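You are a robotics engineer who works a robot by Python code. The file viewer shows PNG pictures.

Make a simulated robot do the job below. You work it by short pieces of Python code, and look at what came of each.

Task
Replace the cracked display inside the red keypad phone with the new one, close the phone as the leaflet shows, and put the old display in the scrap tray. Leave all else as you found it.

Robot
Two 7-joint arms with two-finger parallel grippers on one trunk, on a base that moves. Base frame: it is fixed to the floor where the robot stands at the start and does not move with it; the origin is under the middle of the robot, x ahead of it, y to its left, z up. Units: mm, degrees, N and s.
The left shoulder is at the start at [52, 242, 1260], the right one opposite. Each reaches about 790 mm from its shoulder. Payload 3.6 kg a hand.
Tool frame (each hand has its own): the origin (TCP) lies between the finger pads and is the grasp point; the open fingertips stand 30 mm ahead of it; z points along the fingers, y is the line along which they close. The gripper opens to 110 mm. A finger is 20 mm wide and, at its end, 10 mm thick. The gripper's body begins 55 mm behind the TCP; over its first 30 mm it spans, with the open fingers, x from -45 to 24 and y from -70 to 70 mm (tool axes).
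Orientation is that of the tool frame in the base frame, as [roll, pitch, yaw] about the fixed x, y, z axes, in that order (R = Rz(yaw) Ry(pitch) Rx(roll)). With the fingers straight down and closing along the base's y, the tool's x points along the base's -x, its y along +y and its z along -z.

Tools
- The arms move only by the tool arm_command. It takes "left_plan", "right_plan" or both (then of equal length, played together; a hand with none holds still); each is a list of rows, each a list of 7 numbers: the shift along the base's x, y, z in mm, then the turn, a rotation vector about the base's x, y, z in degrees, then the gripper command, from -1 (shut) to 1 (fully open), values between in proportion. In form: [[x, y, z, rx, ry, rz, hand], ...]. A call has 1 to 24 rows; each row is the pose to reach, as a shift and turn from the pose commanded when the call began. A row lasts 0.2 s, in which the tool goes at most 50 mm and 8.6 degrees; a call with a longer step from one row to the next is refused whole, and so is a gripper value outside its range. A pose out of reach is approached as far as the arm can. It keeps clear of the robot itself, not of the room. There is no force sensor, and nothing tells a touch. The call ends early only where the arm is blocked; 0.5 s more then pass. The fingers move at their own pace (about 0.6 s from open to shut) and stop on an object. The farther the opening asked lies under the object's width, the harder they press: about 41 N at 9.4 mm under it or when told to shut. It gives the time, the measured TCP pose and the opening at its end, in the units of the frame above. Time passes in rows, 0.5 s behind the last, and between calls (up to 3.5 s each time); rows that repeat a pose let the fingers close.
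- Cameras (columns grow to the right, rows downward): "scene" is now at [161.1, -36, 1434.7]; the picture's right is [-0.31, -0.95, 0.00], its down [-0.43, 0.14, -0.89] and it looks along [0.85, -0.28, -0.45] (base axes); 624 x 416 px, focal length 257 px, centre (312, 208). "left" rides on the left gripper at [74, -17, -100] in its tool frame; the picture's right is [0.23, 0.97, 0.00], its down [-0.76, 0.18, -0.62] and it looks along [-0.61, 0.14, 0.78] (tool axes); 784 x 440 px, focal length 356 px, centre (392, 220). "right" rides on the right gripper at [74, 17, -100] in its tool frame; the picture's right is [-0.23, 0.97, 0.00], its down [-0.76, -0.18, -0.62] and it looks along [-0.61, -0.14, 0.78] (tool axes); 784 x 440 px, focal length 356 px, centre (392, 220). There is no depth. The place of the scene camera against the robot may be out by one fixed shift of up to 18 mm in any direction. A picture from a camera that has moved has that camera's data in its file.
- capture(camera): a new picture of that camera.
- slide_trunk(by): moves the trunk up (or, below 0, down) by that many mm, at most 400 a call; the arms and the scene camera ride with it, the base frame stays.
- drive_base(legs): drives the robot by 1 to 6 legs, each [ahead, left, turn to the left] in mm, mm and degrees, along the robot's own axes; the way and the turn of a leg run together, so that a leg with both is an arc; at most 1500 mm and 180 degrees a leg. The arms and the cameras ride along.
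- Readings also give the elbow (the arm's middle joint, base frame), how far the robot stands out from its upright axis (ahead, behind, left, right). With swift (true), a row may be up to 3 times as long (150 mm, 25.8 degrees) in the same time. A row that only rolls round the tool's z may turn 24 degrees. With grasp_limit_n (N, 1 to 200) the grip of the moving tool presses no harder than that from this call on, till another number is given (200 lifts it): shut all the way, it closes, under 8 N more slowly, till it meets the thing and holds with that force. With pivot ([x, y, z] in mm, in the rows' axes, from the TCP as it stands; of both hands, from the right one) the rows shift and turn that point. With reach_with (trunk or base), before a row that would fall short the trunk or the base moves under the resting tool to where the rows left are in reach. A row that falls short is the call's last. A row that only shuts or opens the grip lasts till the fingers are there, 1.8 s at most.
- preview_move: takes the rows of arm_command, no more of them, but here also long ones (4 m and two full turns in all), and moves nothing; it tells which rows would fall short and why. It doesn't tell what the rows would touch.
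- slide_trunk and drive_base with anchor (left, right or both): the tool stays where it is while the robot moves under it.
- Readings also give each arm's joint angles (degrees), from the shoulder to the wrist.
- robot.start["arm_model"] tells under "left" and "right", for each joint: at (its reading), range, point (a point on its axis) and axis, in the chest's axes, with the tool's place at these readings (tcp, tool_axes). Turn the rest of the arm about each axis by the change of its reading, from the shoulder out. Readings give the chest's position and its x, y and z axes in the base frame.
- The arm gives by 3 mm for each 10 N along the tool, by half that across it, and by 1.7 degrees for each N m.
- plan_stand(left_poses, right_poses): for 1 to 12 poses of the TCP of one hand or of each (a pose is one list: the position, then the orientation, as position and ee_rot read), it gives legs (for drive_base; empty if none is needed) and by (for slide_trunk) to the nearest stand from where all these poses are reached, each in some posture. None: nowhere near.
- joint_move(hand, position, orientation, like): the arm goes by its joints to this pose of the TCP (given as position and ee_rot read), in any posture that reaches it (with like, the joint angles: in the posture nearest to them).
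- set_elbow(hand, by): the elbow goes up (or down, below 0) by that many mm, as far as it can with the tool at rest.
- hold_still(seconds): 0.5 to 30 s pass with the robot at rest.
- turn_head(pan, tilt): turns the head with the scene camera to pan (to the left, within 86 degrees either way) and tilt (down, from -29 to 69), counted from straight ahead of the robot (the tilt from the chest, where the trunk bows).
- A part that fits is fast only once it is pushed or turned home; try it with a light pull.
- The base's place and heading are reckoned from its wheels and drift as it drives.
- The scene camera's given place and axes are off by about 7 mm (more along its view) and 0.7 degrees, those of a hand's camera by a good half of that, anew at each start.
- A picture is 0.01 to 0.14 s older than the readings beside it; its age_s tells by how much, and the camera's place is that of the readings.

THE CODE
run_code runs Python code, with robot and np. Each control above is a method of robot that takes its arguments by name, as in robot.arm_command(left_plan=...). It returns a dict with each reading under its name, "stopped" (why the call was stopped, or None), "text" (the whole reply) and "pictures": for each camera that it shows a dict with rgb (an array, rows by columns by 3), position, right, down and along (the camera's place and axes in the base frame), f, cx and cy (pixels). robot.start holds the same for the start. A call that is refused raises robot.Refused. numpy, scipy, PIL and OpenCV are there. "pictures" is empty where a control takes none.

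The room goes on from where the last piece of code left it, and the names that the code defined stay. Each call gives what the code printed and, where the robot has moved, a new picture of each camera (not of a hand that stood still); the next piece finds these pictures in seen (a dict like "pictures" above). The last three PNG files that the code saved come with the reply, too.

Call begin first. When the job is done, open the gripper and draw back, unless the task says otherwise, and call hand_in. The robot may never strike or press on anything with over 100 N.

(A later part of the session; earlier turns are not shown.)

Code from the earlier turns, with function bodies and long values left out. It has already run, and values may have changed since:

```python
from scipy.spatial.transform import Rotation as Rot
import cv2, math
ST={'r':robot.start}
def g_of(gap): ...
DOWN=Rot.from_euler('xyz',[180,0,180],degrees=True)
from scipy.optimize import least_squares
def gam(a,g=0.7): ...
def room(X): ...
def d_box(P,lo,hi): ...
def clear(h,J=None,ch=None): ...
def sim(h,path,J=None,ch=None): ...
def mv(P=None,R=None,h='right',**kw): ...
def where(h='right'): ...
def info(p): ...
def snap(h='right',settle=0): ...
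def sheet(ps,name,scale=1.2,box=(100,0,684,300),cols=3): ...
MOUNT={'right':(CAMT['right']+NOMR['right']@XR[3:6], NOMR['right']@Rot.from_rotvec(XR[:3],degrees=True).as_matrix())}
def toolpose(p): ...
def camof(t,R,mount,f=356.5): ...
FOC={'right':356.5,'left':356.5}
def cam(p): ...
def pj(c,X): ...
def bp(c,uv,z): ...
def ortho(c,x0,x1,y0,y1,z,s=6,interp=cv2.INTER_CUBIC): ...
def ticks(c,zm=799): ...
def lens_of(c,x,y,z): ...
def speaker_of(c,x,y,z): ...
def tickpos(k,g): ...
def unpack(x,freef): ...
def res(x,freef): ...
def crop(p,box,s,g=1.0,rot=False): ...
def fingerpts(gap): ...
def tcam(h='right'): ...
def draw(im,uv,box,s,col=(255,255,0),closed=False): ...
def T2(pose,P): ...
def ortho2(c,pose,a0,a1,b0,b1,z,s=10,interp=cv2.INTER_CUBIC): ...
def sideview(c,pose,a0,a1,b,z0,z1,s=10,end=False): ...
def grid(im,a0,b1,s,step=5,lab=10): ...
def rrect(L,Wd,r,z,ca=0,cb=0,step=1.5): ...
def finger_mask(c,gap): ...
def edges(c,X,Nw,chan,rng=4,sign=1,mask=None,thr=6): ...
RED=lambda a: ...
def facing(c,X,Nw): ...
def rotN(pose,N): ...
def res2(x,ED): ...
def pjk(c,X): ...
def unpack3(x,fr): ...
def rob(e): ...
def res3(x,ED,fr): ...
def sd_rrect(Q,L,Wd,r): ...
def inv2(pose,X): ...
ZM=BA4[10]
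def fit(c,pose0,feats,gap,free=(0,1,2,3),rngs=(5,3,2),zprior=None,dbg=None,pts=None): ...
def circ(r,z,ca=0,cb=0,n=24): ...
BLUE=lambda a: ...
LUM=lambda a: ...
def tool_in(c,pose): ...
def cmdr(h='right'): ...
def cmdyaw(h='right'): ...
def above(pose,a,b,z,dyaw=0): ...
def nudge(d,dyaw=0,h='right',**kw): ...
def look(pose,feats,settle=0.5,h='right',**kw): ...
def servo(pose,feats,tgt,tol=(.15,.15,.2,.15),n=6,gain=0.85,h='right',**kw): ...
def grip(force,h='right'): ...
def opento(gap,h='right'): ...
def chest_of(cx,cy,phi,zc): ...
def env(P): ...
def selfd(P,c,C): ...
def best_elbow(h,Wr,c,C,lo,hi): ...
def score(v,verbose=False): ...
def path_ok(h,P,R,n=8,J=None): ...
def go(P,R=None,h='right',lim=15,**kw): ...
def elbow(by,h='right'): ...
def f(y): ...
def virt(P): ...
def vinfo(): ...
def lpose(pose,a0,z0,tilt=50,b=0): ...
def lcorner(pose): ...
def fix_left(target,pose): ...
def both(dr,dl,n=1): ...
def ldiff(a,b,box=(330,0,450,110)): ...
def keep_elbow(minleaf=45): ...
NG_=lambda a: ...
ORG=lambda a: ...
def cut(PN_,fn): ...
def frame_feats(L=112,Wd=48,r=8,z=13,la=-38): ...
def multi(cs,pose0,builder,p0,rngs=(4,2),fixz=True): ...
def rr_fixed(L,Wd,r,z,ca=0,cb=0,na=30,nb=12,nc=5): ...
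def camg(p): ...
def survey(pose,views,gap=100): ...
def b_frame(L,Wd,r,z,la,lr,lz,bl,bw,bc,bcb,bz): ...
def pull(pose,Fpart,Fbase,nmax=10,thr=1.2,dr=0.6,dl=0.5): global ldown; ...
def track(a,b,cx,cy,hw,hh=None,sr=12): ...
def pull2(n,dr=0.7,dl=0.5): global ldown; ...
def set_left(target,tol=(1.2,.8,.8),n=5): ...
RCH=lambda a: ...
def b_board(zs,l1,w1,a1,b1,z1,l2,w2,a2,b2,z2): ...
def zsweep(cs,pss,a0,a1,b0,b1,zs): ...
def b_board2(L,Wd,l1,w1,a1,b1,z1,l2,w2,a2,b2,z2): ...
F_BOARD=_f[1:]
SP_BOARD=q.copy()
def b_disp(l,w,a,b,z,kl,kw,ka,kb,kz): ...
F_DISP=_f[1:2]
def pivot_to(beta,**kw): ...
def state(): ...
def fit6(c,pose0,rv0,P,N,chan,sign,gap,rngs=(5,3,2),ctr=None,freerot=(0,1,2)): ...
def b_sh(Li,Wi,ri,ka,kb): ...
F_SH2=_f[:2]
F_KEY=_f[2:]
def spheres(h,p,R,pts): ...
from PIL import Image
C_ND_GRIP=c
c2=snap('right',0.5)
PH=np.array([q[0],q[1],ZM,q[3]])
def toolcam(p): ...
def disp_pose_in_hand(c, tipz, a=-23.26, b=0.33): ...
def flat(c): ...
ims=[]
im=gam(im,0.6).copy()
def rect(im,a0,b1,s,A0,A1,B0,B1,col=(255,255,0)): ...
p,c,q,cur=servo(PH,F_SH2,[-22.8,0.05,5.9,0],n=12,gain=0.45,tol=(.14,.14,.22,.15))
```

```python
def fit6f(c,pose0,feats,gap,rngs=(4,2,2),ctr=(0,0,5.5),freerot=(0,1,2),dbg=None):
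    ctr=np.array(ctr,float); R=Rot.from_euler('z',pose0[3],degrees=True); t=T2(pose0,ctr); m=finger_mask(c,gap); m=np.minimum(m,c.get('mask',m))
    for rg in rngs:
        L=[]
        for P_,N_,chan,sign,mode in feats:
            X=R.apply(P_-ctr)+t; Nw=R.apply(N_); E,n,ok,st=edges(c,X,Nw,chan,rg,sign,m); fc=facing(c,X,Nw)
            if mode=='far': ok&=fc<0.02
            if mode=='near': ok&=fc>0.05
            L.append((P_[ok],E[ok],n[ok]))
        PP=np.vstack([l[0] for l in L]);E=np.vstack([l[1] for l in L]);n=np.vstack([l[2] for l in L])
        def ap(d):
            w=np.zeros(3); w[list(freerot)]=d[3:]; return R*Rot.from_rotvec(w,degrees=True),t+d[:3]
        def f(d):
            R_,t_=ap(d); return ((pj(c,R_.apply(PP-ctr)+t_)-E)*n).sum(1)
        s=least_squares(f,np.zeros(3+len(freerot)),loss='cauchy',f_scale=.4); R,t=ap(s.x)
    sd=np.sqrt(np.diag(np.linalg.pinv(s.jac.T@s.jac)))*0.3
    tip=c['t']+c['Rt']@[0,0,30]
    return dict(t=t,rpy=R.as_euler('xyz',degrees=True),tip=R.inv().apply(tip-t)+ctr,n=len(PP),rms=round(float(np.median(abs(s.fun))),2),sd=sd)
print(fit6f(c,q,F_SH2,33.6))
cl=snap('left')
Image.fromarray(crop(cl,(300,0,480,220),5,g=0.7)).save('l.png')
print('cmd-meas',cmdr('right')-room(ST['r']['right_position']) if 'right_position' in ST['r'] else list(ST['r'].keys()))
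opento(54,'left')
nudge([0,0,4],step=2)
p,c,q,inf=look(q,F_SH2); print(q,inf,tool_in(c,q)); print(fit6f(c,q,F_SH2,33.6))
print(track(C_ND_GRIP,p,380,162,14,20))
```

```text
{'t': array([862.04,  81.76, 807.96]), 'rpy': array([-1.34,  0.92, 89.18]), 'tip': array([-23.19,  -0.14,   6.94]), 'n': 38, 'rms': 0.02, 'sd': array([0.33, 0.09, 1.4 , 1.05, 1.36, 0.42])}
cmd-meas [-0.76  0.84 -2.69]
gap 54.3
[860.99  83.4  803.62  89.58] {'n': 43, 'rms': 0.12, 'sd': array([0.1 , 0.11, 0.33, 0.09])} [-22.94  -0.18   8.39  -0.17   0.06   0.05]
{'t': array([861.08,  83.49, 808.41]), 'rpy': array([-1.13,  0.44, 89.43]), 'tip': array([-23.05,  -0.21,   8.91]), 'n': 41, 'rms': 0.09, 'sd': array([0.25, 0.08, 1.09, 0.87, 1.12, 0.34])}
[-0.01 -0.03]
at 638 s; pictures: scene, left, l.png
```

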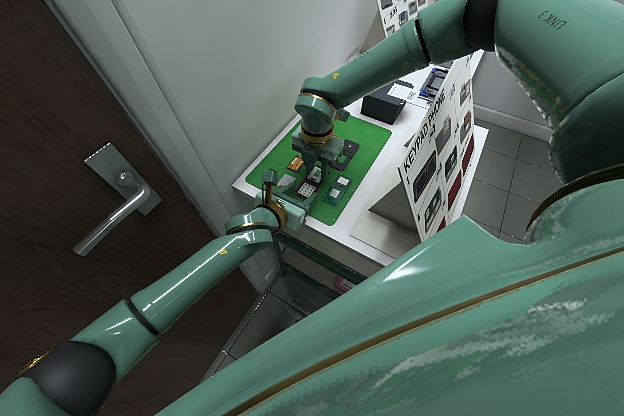

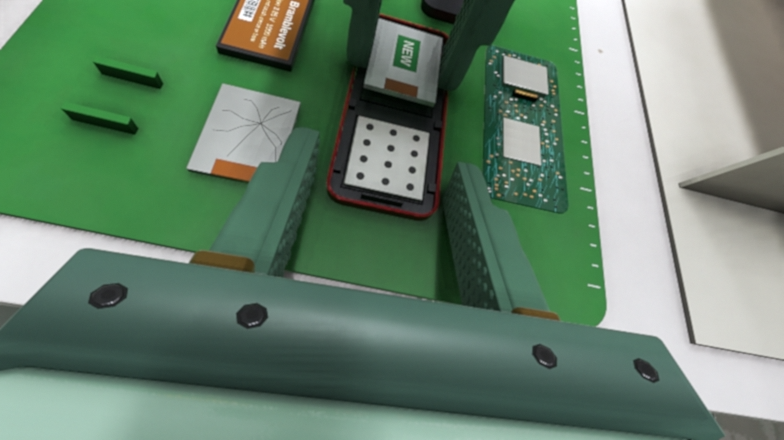

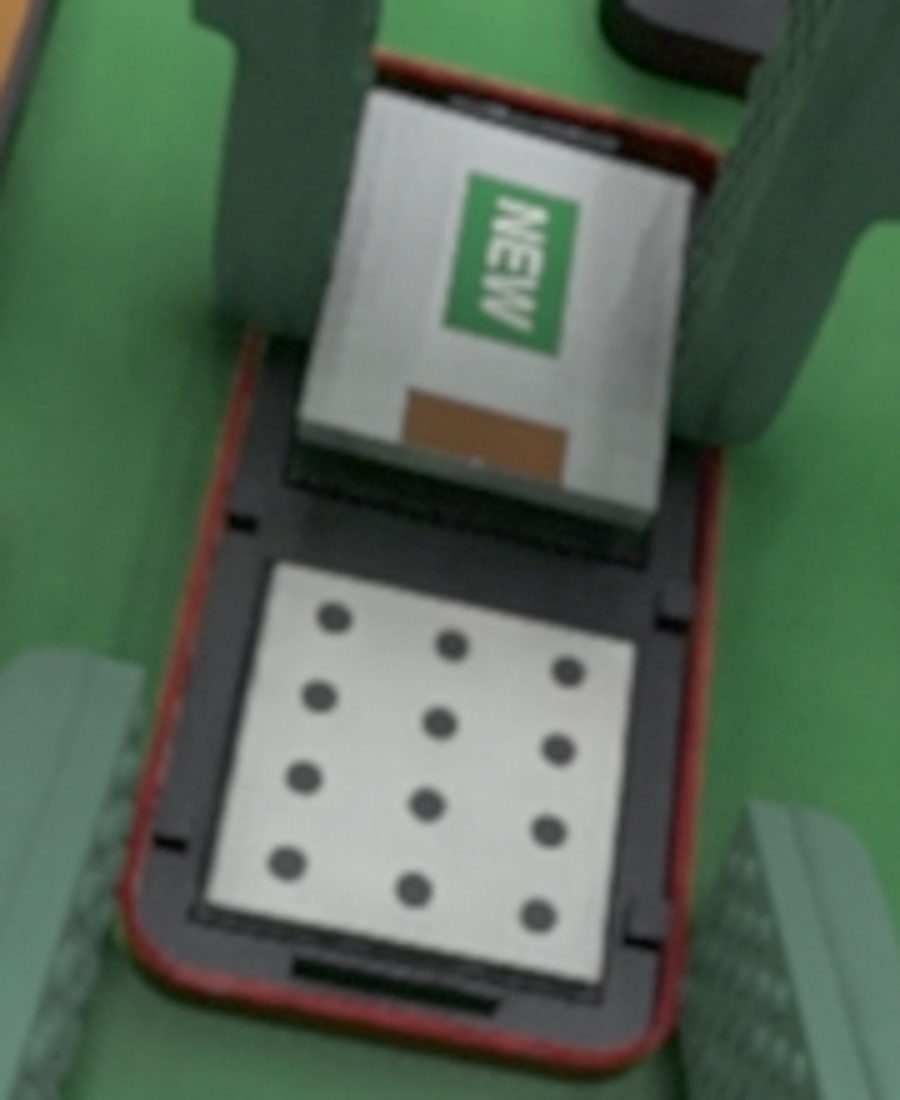

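```python
PH=np.array([q[0],q[1],ZM,q[3]])
print([(len(f[0]),f[0].min(0),f[0].max(0),f[3],f[4]) for f in F_KEY])
print([(len(f[0]),f[0].min(0),f[0].max(0),f[3],f[4]) for f in F_SH2])
CS=[]
for d in ([0,0,12],[-4,0,14]):
    pass
nudge([0,0,14],step=5)
p,c,q,inf=look(PH,F_SH2); print(q,inf,tool_in(c,q)); CS.append((c,q))
nudge(rotN(PH,np.array([0,-14.,10])),step=5)
p,c,q,inf=look(PH,F_SH2); print(q,inf,tool_in(c,q)); CS.append((c,q))
nudge(rotN(PH,np.array([0,-22.,0])),step=5)
p,c,q,inf=look(PH,F_SH2); print(q,inf,tool_in(c,q)); CS.append((c,q))
ims=[gam(ortho2(c_,q_,-60,60,-27,27,1.8,s=11),0.55) for c_,q_ in CS]
for im in ims: rect(im,-60,27,11,-45,-1,-17,17)
Image.fromarray(np.vstack(ims)).save('o.png')
```

```text
[(40, array([ 11.31, -17.34,   2.98]), array([47.47, 16.74,  2.98]), 1, 'all')]
[(104, array([-56.17, -24.14,   5.5 ]), array([56.17, 24.14,  5.5 ]), 1, 'far'), (104, array([-54.95, -22.66,   5.5 ]), array([54.95, 22.66,  5.5 ]), -1, 'near')]
[860.13  82.86 802.74  89.69] {'n': 62, 'rms': 0.12, 'sd': array([0.07, 0.08, 0.17, 0.09])} [-23.11  -1.06  21.39  -0.22   0.09   0.08]
[860.85  83.41 802.48  89.66] {'n': 54, 'rms': 0.1, 'sd': array([0.06, 0.09, 0.22, 0.09])} [-22.54 -14.87  31.67  -0.2    0.07   0.06]
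[860.05  82.91 803.33  89.66] {'n': 57, 'rms': 0.12, 'sd': array([0.1 , 0.11, 0.39, 0.09])} [-22.4  -36.46  31.7   -0.21   0.05   0.03]
at 644 s; pictures: scene, right, o.png
```

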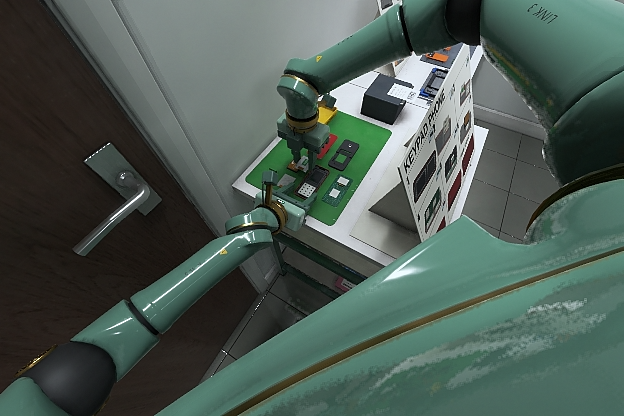

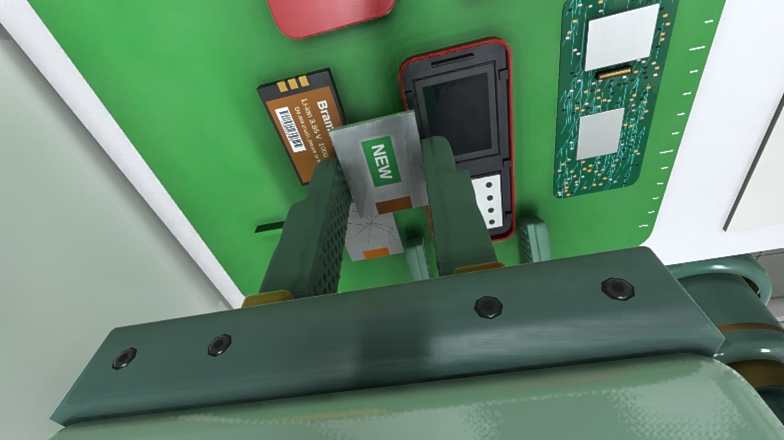

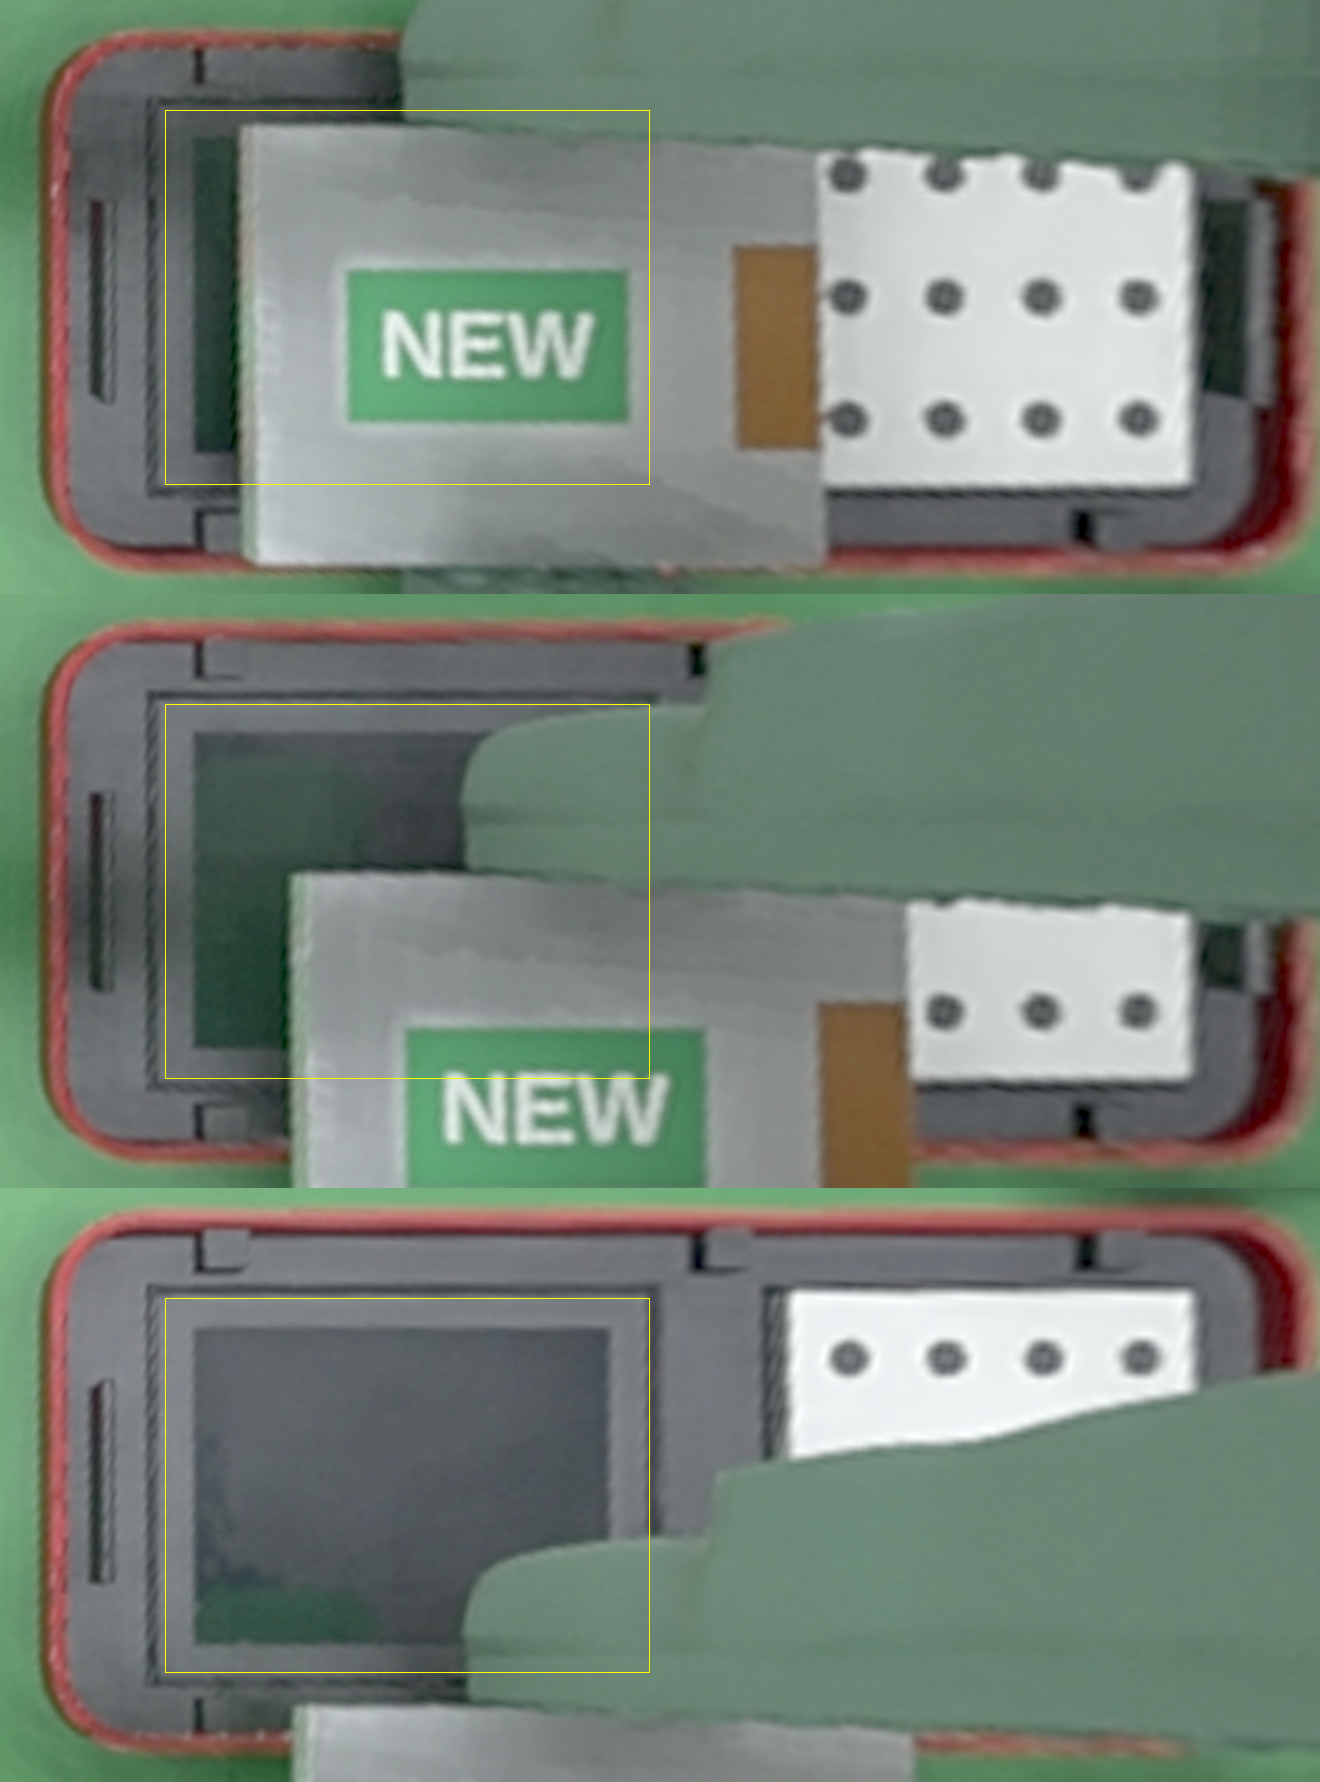

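```python
def dot_obs(c,pose,D,gap):
    out=[];s=10; m=finger_mask(c,gap)
    for i,d in enumerate(D):
        im=ortho2(c,pose,d[0]-3.2,d[0]+3.2,d[1]-3.2,d[1]+3.2,d[2],s=s).astype('f4').mean(2)
        ring=np.r_[im[0],im[-1],im[:,0],im[:,-1]]
        uv=pj(c,T2(pose,d))
        if not(5<uv[0]<779 and 5<uv[1]<435): continue
        if ring.min()<0.8*np.median(ring) or im.min()>0.6*np.median(ring) or np.median(ring)<100: continue
        w=np.clip(0.85*np.median(ring)-im,0,None); yy,xx=np.mgrid[:im.shape[0],:im.shape[1]]
        a=d[0]-3.2+((w*xx).sum()/w.sum()+.5)/s; b=d[1]+3.2-((w*yy).sum()/w.sum()+.5)/s
        out.append((i,np.array([a,b,d[2]])))
    return out
D0=np.array([[a,b,2.98] for a in (16.3,25.1,33.9,42.7) for b in (11.1,0,-11.1)])
for c_,q_ in CS:
    print([(i,x[:2].round(2).tolist()) for i,x in dot_obs(c_,q_,D0,33.6)])
```

```text
[(4, [24.91, 0.12]), (5, [24.93, -10.93]), (7, [33.69, 0.13]), (8, [33.66, -10.94]), (10, [42.44, 0.1]), (11, [42.44, -10.89])]
[(8, [33.7, -10.89]), (11, [42.47, -10.86])]
[(0, [16.38, 11.29]), (3, [25.16, 11.3]), (6, [33.96, 11.3])]
at 644 s; pictures: none, as the robot has not moved
```

```python
DOTS=np.array([[a,b,2.98] for a in (16.15,24.92,33.68,42.45) for b in (11.16,0.12,-10.92)])
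def fitd(c,pose0,feats,gap,zfix=None):
    pose,inf=fit(c,pose0,feats,gap); mask=finger_mask(c,gap); L=[]
    for P_,N_,chan,sign,mode in feats:
        X=T2(pose,P_); Nw=rotN(pose,N_); E,n,ok,st=edges(c,X,Nw,chan,2,sign,mask); fc=facing(c,X,Nw)
        if mode=='far': ok&=fc<0.02
        if mode=='near': ok&=fc>0.05
        L.append((P_[ok],E[ok],n[ok]))
    PP=np.vstack([l[0] for l in L]);E=np.vstack([l[1] for l in L]);n=np.vstack([l[2] for l in L])
    ob=dot_obs(c,pose,DOTS,gap); idx=[i for i,x in ob]; UV=np.array([pj(c,T2(pose,x)) for i,x in ob]).reshape(-1,2)
    def f(d):
        q=pose+d; e=((pj(c,T2(q,PP))-E)*n).sum(1)
        return np.r_[e,(1.5*(pj(c,T2(q,DOTS[idx]))-UV)).ravel()]
    s=least_squares(f,np.zeros(4),loss='cauchy',f_scale=0.4)
    sd=np.sqrt(np.diag(np.linalg.pinv(s.jac.T@s.jac)))*0.5
    return pose+s.x,dict(n=len(PP),nd=len(idx),rms=round(float(np.median(abs(s.fun))),2),sd=sd.round(2))
def lookd(pose,feats=None):
    p=snap('right',settle=0.5); c=cam(p); c['gap']=p['gap']; q,inf=fitd(c,pose,F_SH2 if feats is None else feats,p['gap']); return p,c,q,inf
def servod(pose,tgt,tol=(.15,.15,.2,.15),n=6,gain=0.5):
    tgt=np.array(tgt,float)
    for i in range(n):
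        p,c,q,inf=lookd(pose); cur=tool_in(c,q); e=tgt-cur[:4]
        print('  at',cur,inf['n'],inf['nd'],inf['rms'],q[[0,1,3]])
        if (abs(e)<tol).all() or i==n-1: break
        if inf['n']<25 or abs(e[:3]).max()>5: print('  suspicious'); break
        e=e*gain*(abs(e)>np.array(tol)*0.6); nudge(rotN(q,e[:3]),e[3])
    return p,c,q,cur
cur=tool_in(c,q)
nudge(rotN(q,np.array([-22.8,0,20])-cur[:3]),0.2,step=6)
p,c,q,inf=lookd(PH); cur=tool_in(c,q); print(cur,inf)
nudge(rotN(q,np.array([-22.8,0,10])-cur[:3]),step=4)
p,c,q,cur=servod(PH,[-22.8,0.05,8,0],n=4,tol=(.2,.2,.4,.15))
q2,inf=fit(c,q,F_SH2,33.6); print('rim only',tool_in(c,q2))
```

```text
[-23.21  -0.22  19.78   0.27   0.08   0.06] {'n': 60, 'nd': 7, 'rms': 0.12, 'sd': array([0.05, 0.08, 0.14, 0.07])}
  at [-23.33   0.4    9.14   0.29   0.11   0.03] 43 9 0.07 [860.68  83.7   89.63]
  at [-22.77   0.66   8.6    0.28   0.03   0.01] 42 11 0.08 [861.21  84.18  89.67]
  at [-22.77   0.63   8.61   0.27   0.03   0.01] 42 11 0.08 [861.24  84.15  89.68]
  at [-23.32  -0.02   8.48  -0.24   0.01  -0.01] 43 8 0.09 [860.96  83.66  89.61]
rim only [-23.42   0.04   8.84  -0.21   0.01  -0.01]
at 650 s; pictures: scene, right
```

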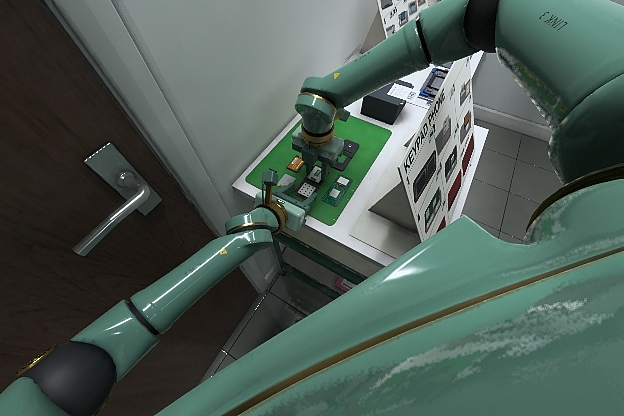

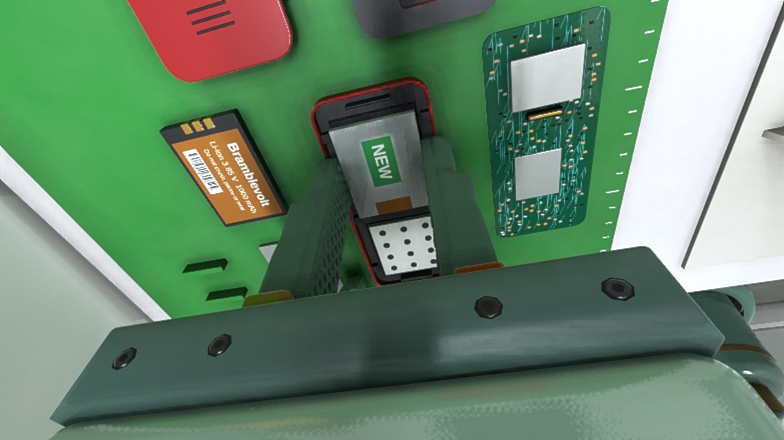

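```python
p,c,q,cur=servod(PH,[-22.8,0.05,6.15,0],n=16,tol=(.15,.15,.35,.17),gain=0.5)
```

```text
at [-23.23   0.01   8.46  -0.22   0.01  -0.01] 43 8 0.08 [860.87  83.4   89.61]
  at [-22.98  -0.11   7.28  -0.22   0.02  -0.05] 43 8 0.09 [860.27  83.11  89.62]
  at [-22.77  -0.38   6.37  -0.23   0.02  -0.03] 41 8 0.09 [860.77  83.86  89.68]
  at [-22.99   0.45   6.39   0.26   0.15   0.06] 40 9 0.08 [860.71  83.91  89.7 ]
  at [-21.88  -0.23   6.88   0.26   0.11   0.07] 42 8 0.06 [861.76  83.33  89.68]
  at [-22.15  -0.58   6.22   0.26   0.1   -0.01] 41 8 0.07 [860.83  83.63  89.53]
  at [-22.61  -0.23   5.92  -0.13   0.01  -0.02] 41 8 0.09 [861.35  83.43  89.51]
  at [-22.64   0.89   6.39  -0.16   0.08  -0.02] 41 10 0.07 [860.68  82.73  89.58]
  at [-22.52   0.79   6.4   -0.13   0.08  -0.03] 41 9 0.07 [860.67  82.69  89.57]
  at [-23.16  -0.88   6.74  -0.14   0.09  -0.05] 41 8 0.08 [861.2   82.94  89.54]
  at [-22.58  -0.65   6.22  -0.16   0.15  -0.04] 43 8 0.1 [861.38  82.51  89.53]
  at [-23.13  -0.43   5.89   0.4    0.03  -0.07] 39 8 0.08 [861.28  82.44  89.56]
  at [-22.9    0.87   5.83   0.38   0.09  -0.03] 39 11 0.07 [860.81  83.62  89.53]
  at [-22.66  -0.35   6.39  -0.13   0.07  -0.02] 42 8 0.09 [860.56  83.04  89.58]
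  at [-22.61   0.52   5.97  -0.07  -0.03   0.01] 40 9 0.07 [861.37  83.04  89.52]
  at [-22.61   0.53   5.96  -0.07  -0.03   0.01] 40 9 0.08 [861.33  83.03  89.51]
at 665 s; pictures: scene
```

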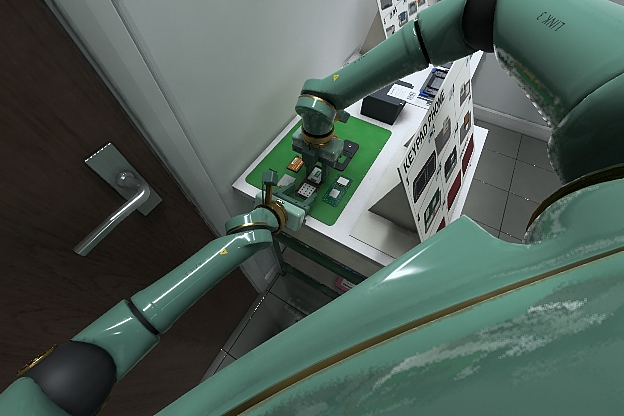

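```python
def settle_to(lookf,pose,tgt,half=(22,17),tol=0.22,zr=(5.65,6.6),n=30,gain=0.3,verbose=True):
    tgt=np.array(tgt,float); hist=[]
    for i in range(n):
        p,c,q,inf=lookf(pose); cur=tool_in(c,q); e=tgt-cur[:4]; ey=abs(np.radians(e[3]))
        err=max(abs(e[0])+half[1]*ey,abs(e[1])+half[0]*ey); hist.append(cur[:4])
        if verbose: print('  ',cur[:4],round(err,2),q[[0,1,3]])
        if err<tol and zr[0]<=cur[2]<=zr[1]: print('OK after',i); break
        if i==n-1: print('not reached'); break
        if inf['n']<20 or abs(e[:3]).max()>5: print('suspicious'); break
        d=e*gain
        if abs(e[3])<0.17: d[3]=0
        nudge(rotN(q,d[:3]),d[3])
    return p,c,q,cur
p,c,q,cur=settle_to(lookd,PH,[-22.8,0.05,6.15,0],n=36)
```

```text
[-22.61   0.53   5.97  -0.07] 0.51 [861.33  83.03  89.51]
   [-22.6    0.53   5.95  -0.07] 0.51 [861.28  83.01  89.5 ]
   [-22.62   0.52   5.92  -0.06] 0.5 [861.39  82.92  89.5 ]
   [-23.34   0.09   5.89  -0.13] 0.58 [861.17  83.48  89.52]
   [-23.35   0.08   5.88  -0.13] 0.58 [861.2   83.59  89.52]
   [-23.34   0.08   5.89  -0.12] 0.58 [861.25  83.59  89.52]
   [-22.84   0.27   6.43  -0.1 ] 0.26 [860.18  82.45  89.53]
   [-22.87   0.26   6.41  -0.09] 0.25 [860.19  82.43  89.52]
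   [-22.45   0.43   6.02  -0.12] 0.43 [860.71  83.13  89.54]
   [-22.44   0.44   6.    -0.13] 0.44 [860.71  83.12  89.55]
   [-22.49   0.42   6.    -0.12] 0.42 [860.77  83.05  89.54]
   [-23.19  -0.03   5.91  -0.15] 0.44 [861.39  83.71  89.57]
   [-23.2   -0.03   5.91  -0.15] 0.44 [861.4   83.71  89.58]
   [-22.16  -0.69   6.46  -0.16] 0.8 [861.03  83.05  89.57]
   [-22.2   -0.67   6.47  -0.16] 0.78 [861.06  83.04  89.56]
   [-22.92  -0.27   5.98  -0.12] 0.36 [861.21  82.37  89.56]
   [-22.94  -0.26   6.    -0.11] 0.35 [861.19  82.33  89.54]
   [-22.94  -0.27   5.99  -0.1 ] 0.35 [861.18  82.33  89.53]
   [-22.45  -0.02   6.49  -0.12] 0.39 [860.16  83.61  89.57]
   [-22.41  -0.04   6.47  -0.12] 0.42 [860.14  83.58  89.57]
   [-22.4   -0.04   6.47  -0.12] 0.43 [860.14  83.57  89.56]
   [-22.43  -0.04   6.46  -0.13] 0.41 [860.14  83.59  89.58]
   [-23.13   0.37   5.98  -0.08] 0.35 [860.87  82.72  89.49]
   [-23.14   0.38   5.98  -0.08] 0.36 [860.79  82.71  89.49]
   [-23.13   0.38   5.97  -0.08] 0.36 [860.78  82.7   89.49]
   [-23.52   0.09   6.48  -0.1 ] 0.75 [860.86  82.7   89.5 ]
   [-22.91   0.25   6.91  -0.06] 0.23 [861.14  83.19  89.44]
   [-22.68   0.28   5.98  -0.08] 0.26 [860.43  82.5   89.53]
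   [-22.44  -0.92   6.38  -0.1 ] 1.01 [861.26  83.43  89.54]
   [-22.45   0.24   6.95  -0.09] 0.37 [861.26  83.32  89.47]
   [-22.75  -0.12   6.35  -0.09] 0.21 [860.54  83.33  89.56]
OK after 30
at 691 s; pictures: scene
```

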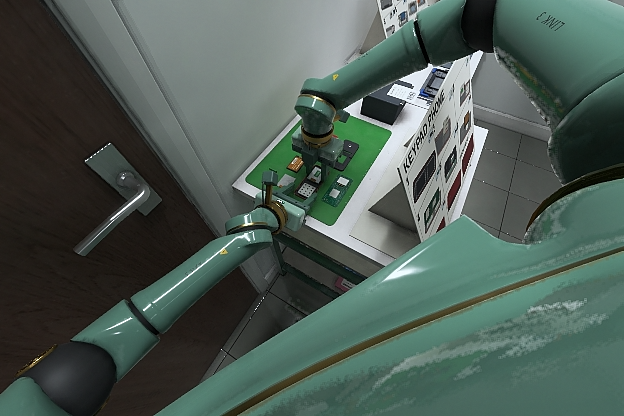

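```python
C_BEFORE=c
opento(38)
p,c,q,inf=lookd(PH); print(tool_in(c,q),inf)
PH=np.array([q[0],q[1],ZM,q[3]])
nudge([0,0,14],step=4)
opento(50)
p,c,q,inf=lookd(PH); print(tool_in(c,q),inf)
im=gam(ortho2(c,q,-60,20,-27,27,3.58,s=14),0.6).copy(); rect(im,-60,27,14,-45,-1,-17,17)
Image.fromarray(im).save('o.png')
cl=snap('left')
Image.fromarray(crop(cl,(300,0,480,220),5,g=0.7)).save('l.png')
```

```text
gap 38.4
[-23.05   0.17   5.22  -0.06   0.1   -0.01] {'n': 42, 'nd': 12, 'rms': 0.15, 'sd': array([0.05, 0.11, 0.18, 0.07])}
gap 50.5
[-20.4    9.19  19.98  -6.86  -0.16  -0.31] {'n': 94, 'nd': 12, 'rms': 0.13, 'sd': array([0.04, 0.08, 0.13, 0.06])}
at 696 s; pictures: scene, right, o.png, l.png
```

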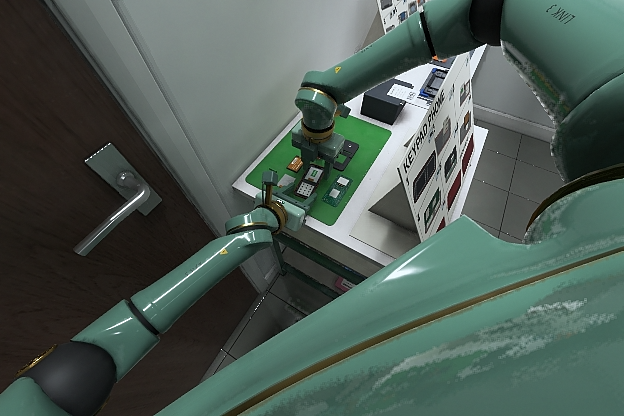

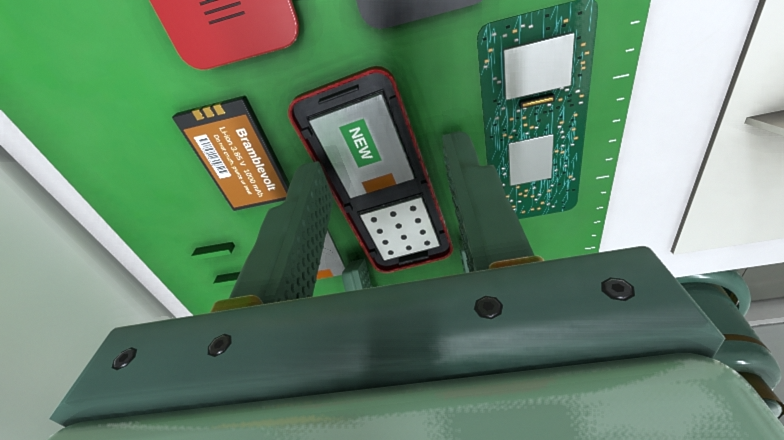

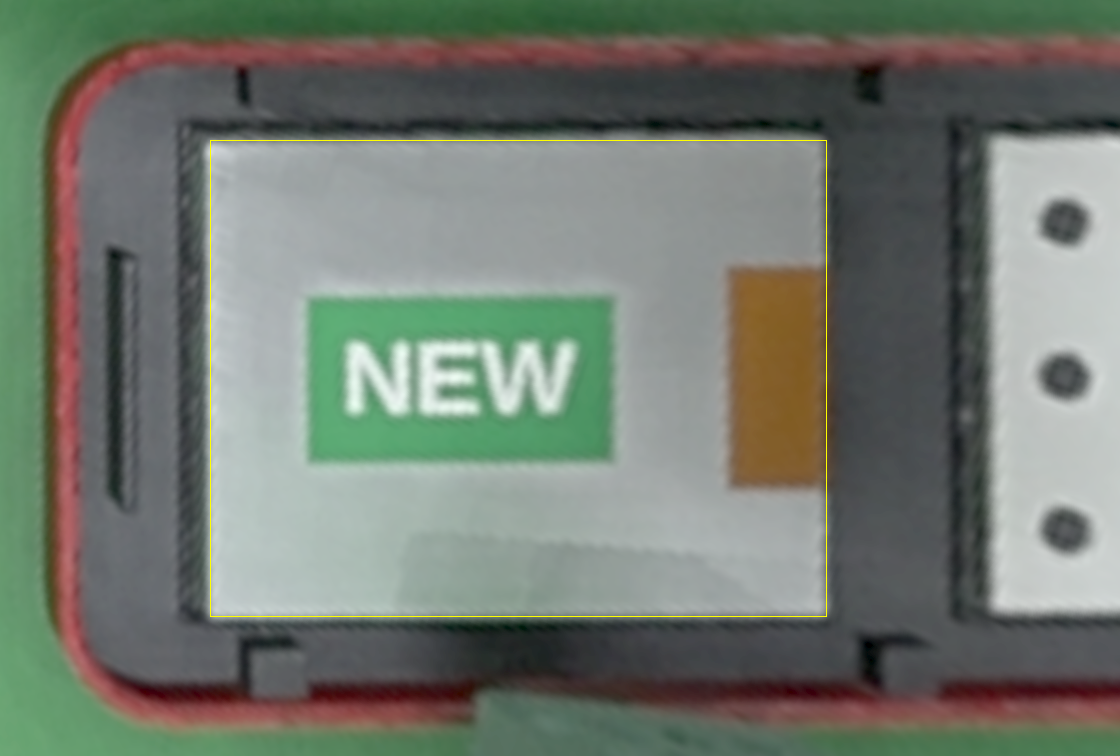

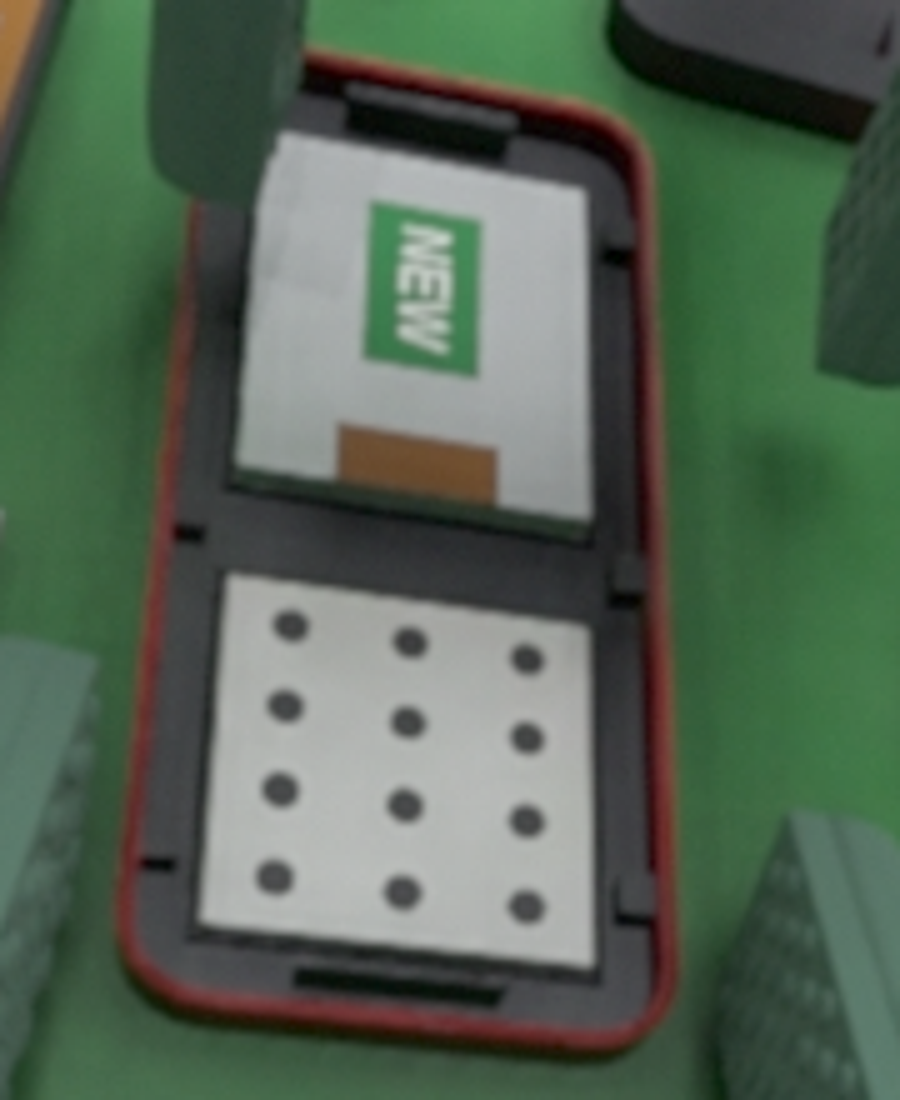

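```python
PH=np.array([q[0],q[1],ZM,q[3]]); print(PH)
def rel6(c,q,feats,ctr,gap):
    r=fit6f(c,q,feats,gap,ctr=ctr)
    return np.r_[inv2(q,r['t']),r['rpy'][0],r['rpy'][1],r['rpy'][2]-q[3]].round(2),r['n'],r['rms'],r['sd']
def rel4(c,q,feats,ctr,gap):
    q2,inf=fit(c,q,feats,gap); return np.r_[inv2(q,T2(q2,ctr)),q2[3]-q[3]].round(2),inf['n'],inf['rms']
F_DISP2=[(F_DISP[0][0],F_DISP[0][1],F_DISP[0][2],1,'all')]
print('disp',rel6(c,q,F_DISP,(-23.26,.33,3.58),50.5)); print(rel4(c,q,F_DISP,(-23.26,.33,3.58),50.5))
print('key',rel6(c,q,F_KEY,(29.4,-.3,2.98),50.5)); print(rel4(c,q,F_KEY,(29.4,-.3,2.98),50.5))
VV=[]
mv(g=g_of(80),hold=3,grasp_limit_n=30)
for (a,b,z,dy) in [(-23,0,25,0),(-10,0,25,50),(-10,0,25,0)]:
    keep_elbow()
    go(*above(PH,a,b,z,dy),step=12)
    p,c,q,inf=lookd(PH); VV.append((c,q)); print(q,inf)
    print(' disp',rel6(c,q,F_DISP,(-23.26,.33,3.58),p['gap'])[:3],rel4(c,q,F_DISP,(-23.26,.33,3.58),p['gap']))
    print(' key',rel6(c,q,F_KEY,(29.4,-.3,2.98),p['gap'])[:3],rel4(c,q,F_KEY,(29.4,-.3,2.98),p['gap']))
ims=[gam(ortho2(c_,q_,-60,60,-27,27,3.58,s=11),0.6) for c_,q_ in VV]
for im in ims: rect(im,-60,27,11,-45,-1,-17,17)
Image.fromarray(np.vstack(ims)).save('o.png')
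```

```text
[867.74  82.11 803.46  96.27]
disp (array([-23.28,   0.09,   3.9 ,   0.12,   0.16,   0.34]), 48, 0.11, array([0.08, 0.16, 0.36, 0.41, 0.32, 0.14]))
(array([-23.21,   0.06,   3.74,   0.38]), 48, 0.11)
key (array([29.37,  0.11,  2.94, -0.04, -0.04,  0.15]), 40, 0.01, array([0.07, 0.34, 0.41, 0.4 , 0.26, 0.2 ]))
(array([29.3 ,  0.13,  3.03,  0.17]), 40, 0.01)
[867.54  81.15 802.82  96.39] {'n': 104, 'nd': 12, 'rms': 0.15, 'sd': array([0.04, 0.07, 0.13, 0.07])}
 disp (array([-23.15,   0.02,   3.67,  -0.03,   0.04,   0.19]), 48, 0.03) (array([-23.15,   0.02,   3.67,   0.18]), 48, 0.06)
 key (array([29.24,  0.08,  3.12, -0.04, -0.09,  0.13]), 40, 0.05) (array([29.22,  0.08,  3.15,  0.09]), 40, 0.01)
[868.18  81.89 803.92  96.49] {'n': 91, 'nd': 11, 'rms': 0.14, 'sd': array([0.07, 0.06, 0.16, 0.08])}
 disp (array([-23.1 ,   0.22,   3.07,   0.1 ,  -0.51,  -0.01]), 48, 0.03) (array([-23.16,   0.14,   3.31,   0.07]), 48, 0.01)
 key (array([29.32, -0.01,  2.77,  0.1 ,  0.03,  0.1 ]), 36, 0.01) (array([29.37,  0.  ,  2.71,  0.02]), 36, 0.01)
[868.2   83.03 803.88  96.4 ] {'n': 102, 'nd': 12, 'rms': 0.16, 'sd': array([0.04, 0.07, 0.13, 0.07])}
 disp (array([-23.14,  -0.01,   3.46,  -0.09,  -0.11,   0.27]), 48, 0.03) (array([-23.17,  -0.  ,   3.53,   0.26]), 48, 0.01)
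 key (array([29.34,  0.05,  2.94, -0.23,  0.05,  0.14]), 40, 0.04) (array([29.31,  0.05,  2.98,  0.17]), 40, 0.03)
at 703 s; pictures: scene, right, o.png
```

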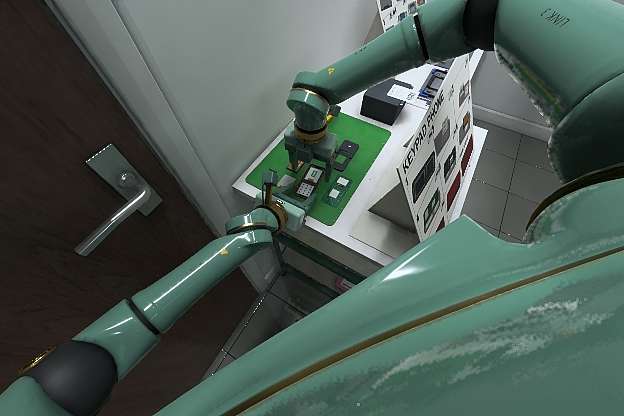

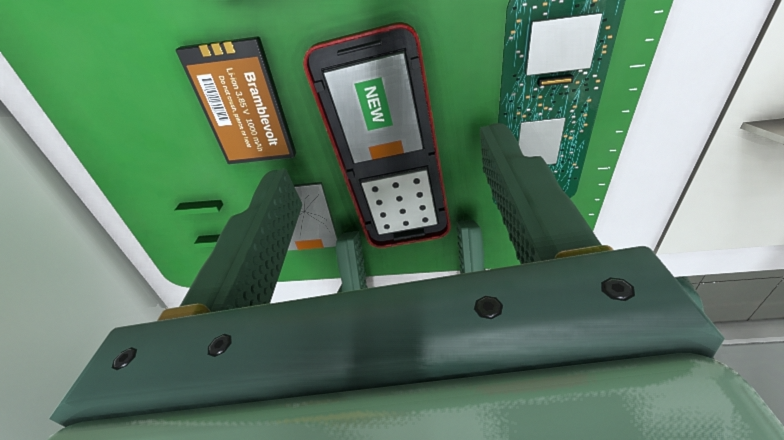

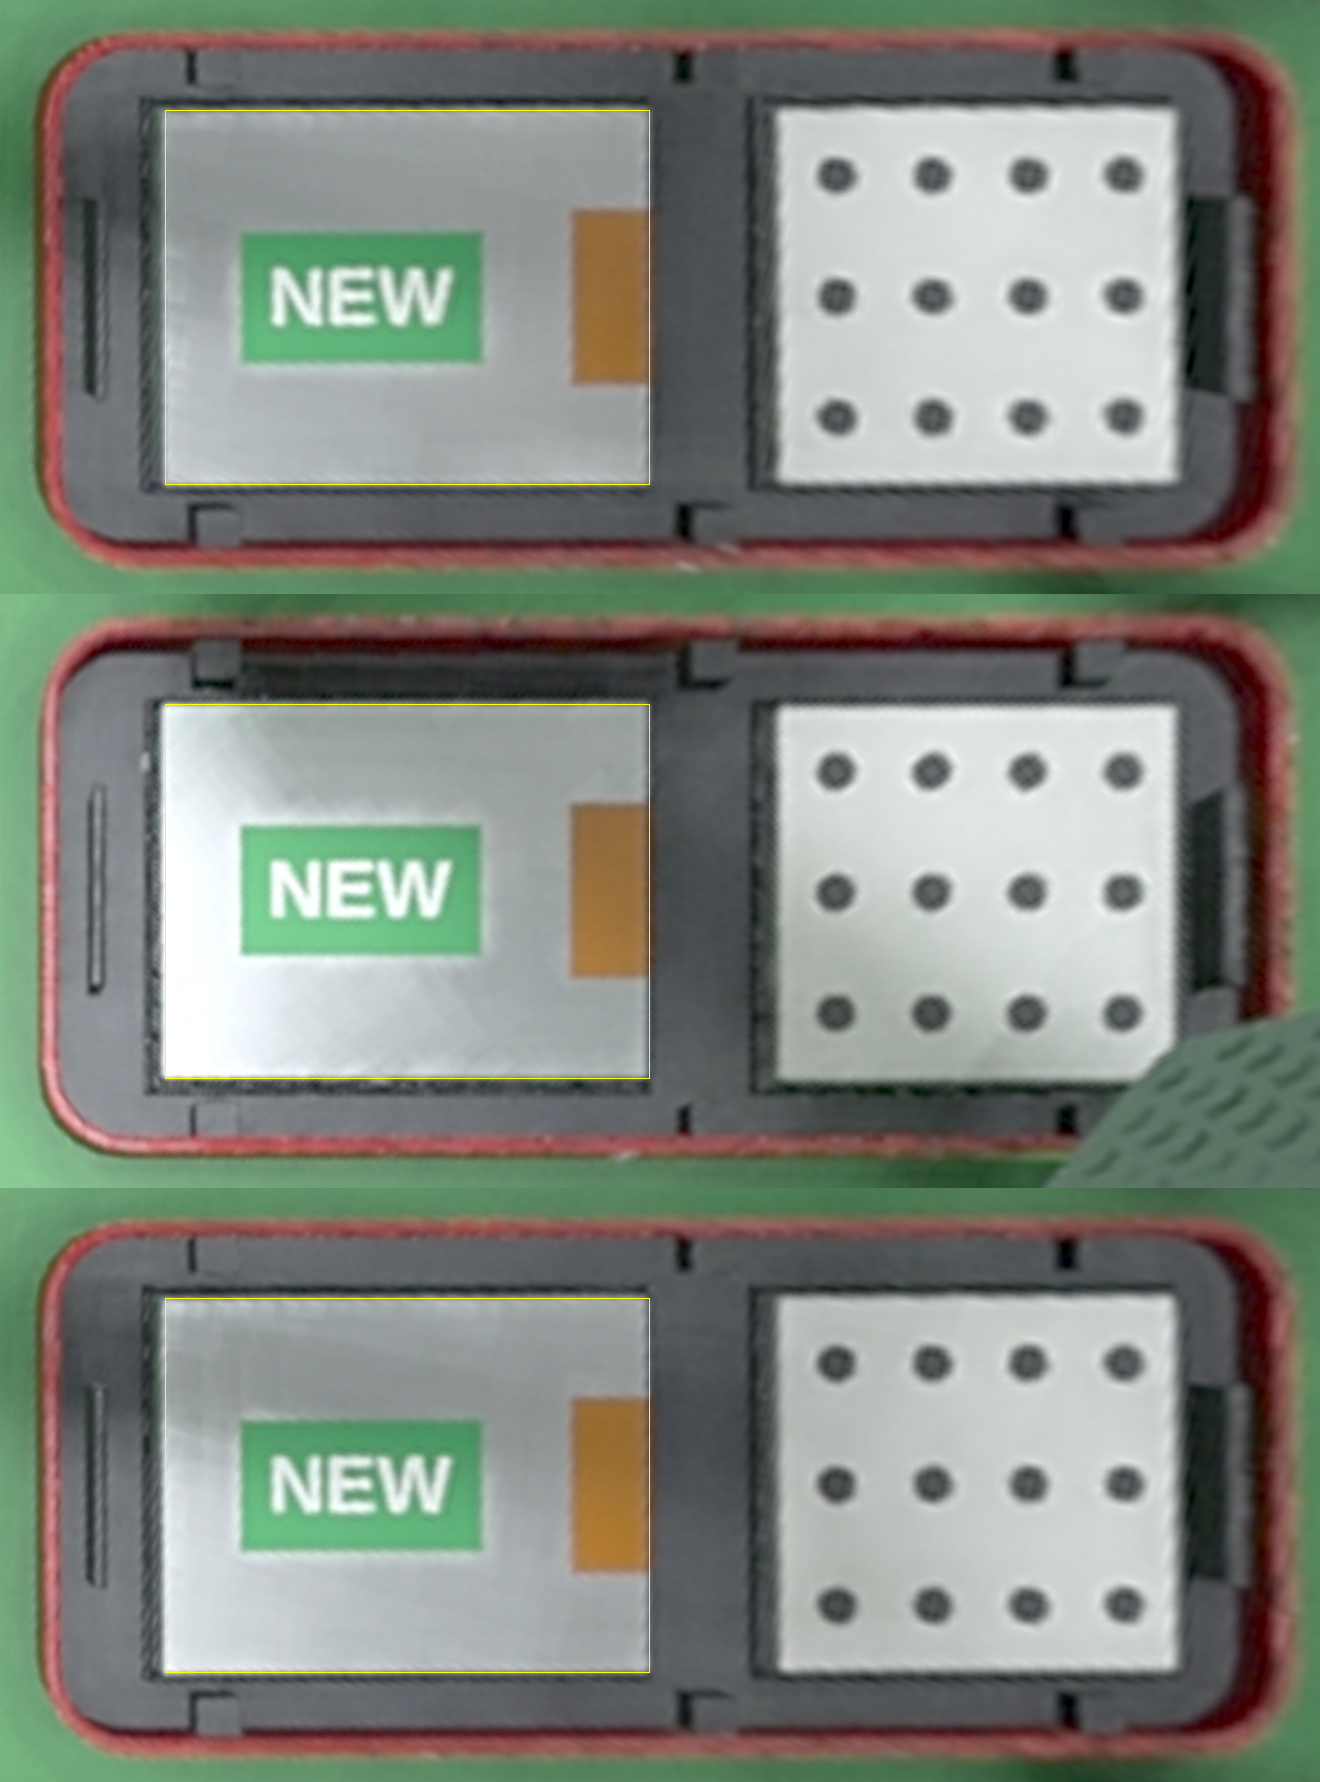

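```python
PH=np.array([867.9,82.2,ZM,96.4])
print(lcorner(PH)); nudge([0,0,1.2],h='left'); print(lcorner(PH))
grip(7,'left')
r=mv(g=g_of(56),h='left',hold=6); print(r['left_finger_gap'])
PH=np.array([862,82,ZM,90.5])
p,c,q,inf=look(PH,F_SH2,rngs=(9,5,3,2)); print(q,inf)
p,c,q,inf=lookd(q); print(q,inf)
print(' disp',rel4(c,q,F_DISP,(-23.26,.33,3.58),p['gap']))
PH=np.array([q[0],q[1],ZM,q[3]])
qb,inf=fit(c,SP_BOARD,F_BOARD,p['gap']); print('board',qb,inf,SP_BOARD)
```

```text
[44.41  0.55  0.51]
[44.41  0.55  0.51]
gap 47.3
55.4
[864.77  80.86 803.7   91.32] {'n': 104, 'rms': 0.12, 'sd': array([0.03, 0.06, 0.13, 0.06])}
[864.74  80.86 803.55  91.38] {'n': 104, 'nd': 12, 'rms': 0.17, 'sd': array([0.03, 0.06, 0.13, 0.06])}
 disp (array([-26.25,   2.69,   3.98,  -0.83]), 48, 0.17)
board [793.15  71.11 798.78  90.25] {'n': 64, 'rms': 0.12, 'sd': array([0.17, 0.12, 0.37, 0.13])} [793.09  69.69 799.61  90.02]
at 708 s; pictures: scene
```

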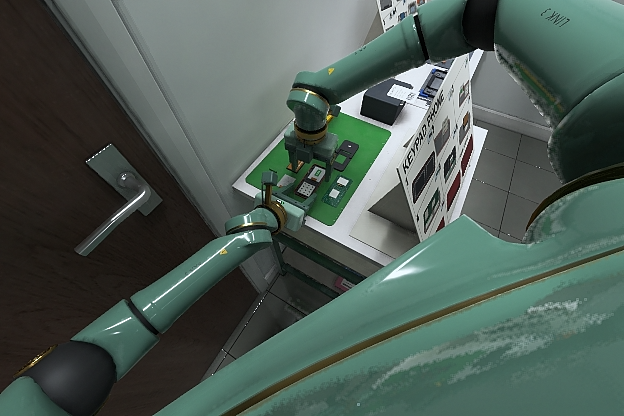

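```python
im=gam(ortho2(c,q,-60,60,-27,27,3.58,s=12),0.6).copy(); rect(im,-60,27,12,-45,-1,-17,17)
Image.fromarray(im).save('o.png')
print(rel6(c,q,F_DISP,(-23.26,.33,3.58),p['gap']))
print(' key',rel6(c,q,F_KEY,(29.4,-.3,2.98),p['gap'])[:3],rel4(c,q,F_KEY,(29.4,-.3,2.98),p['gap']))
cl=snap('left')
Image.fromarray(crop(cl,(300,0,480,220),5,g=0.7)).save('l.png')
Image.fromarray(crop(c,(260,10,500,260),5,g=0.7)).save('r.png')
```

```text
(array([-29.  ,   1.95,  14.56,   0.95,   3.47,  -0.59]), 42, 0.08, array([0.04, 0.08, 0.28, 1.1 , 0.3 , 0.11]))
 key (array([28.81,  0.27,  3.11, -0.09,  0.06,  0.02]), 40, 0.11) (array([28.8 ,  0.27,  3.12,  0.05]), 40, 0.1)
at 708 s; pictures: o.png, l.png, r.png
```

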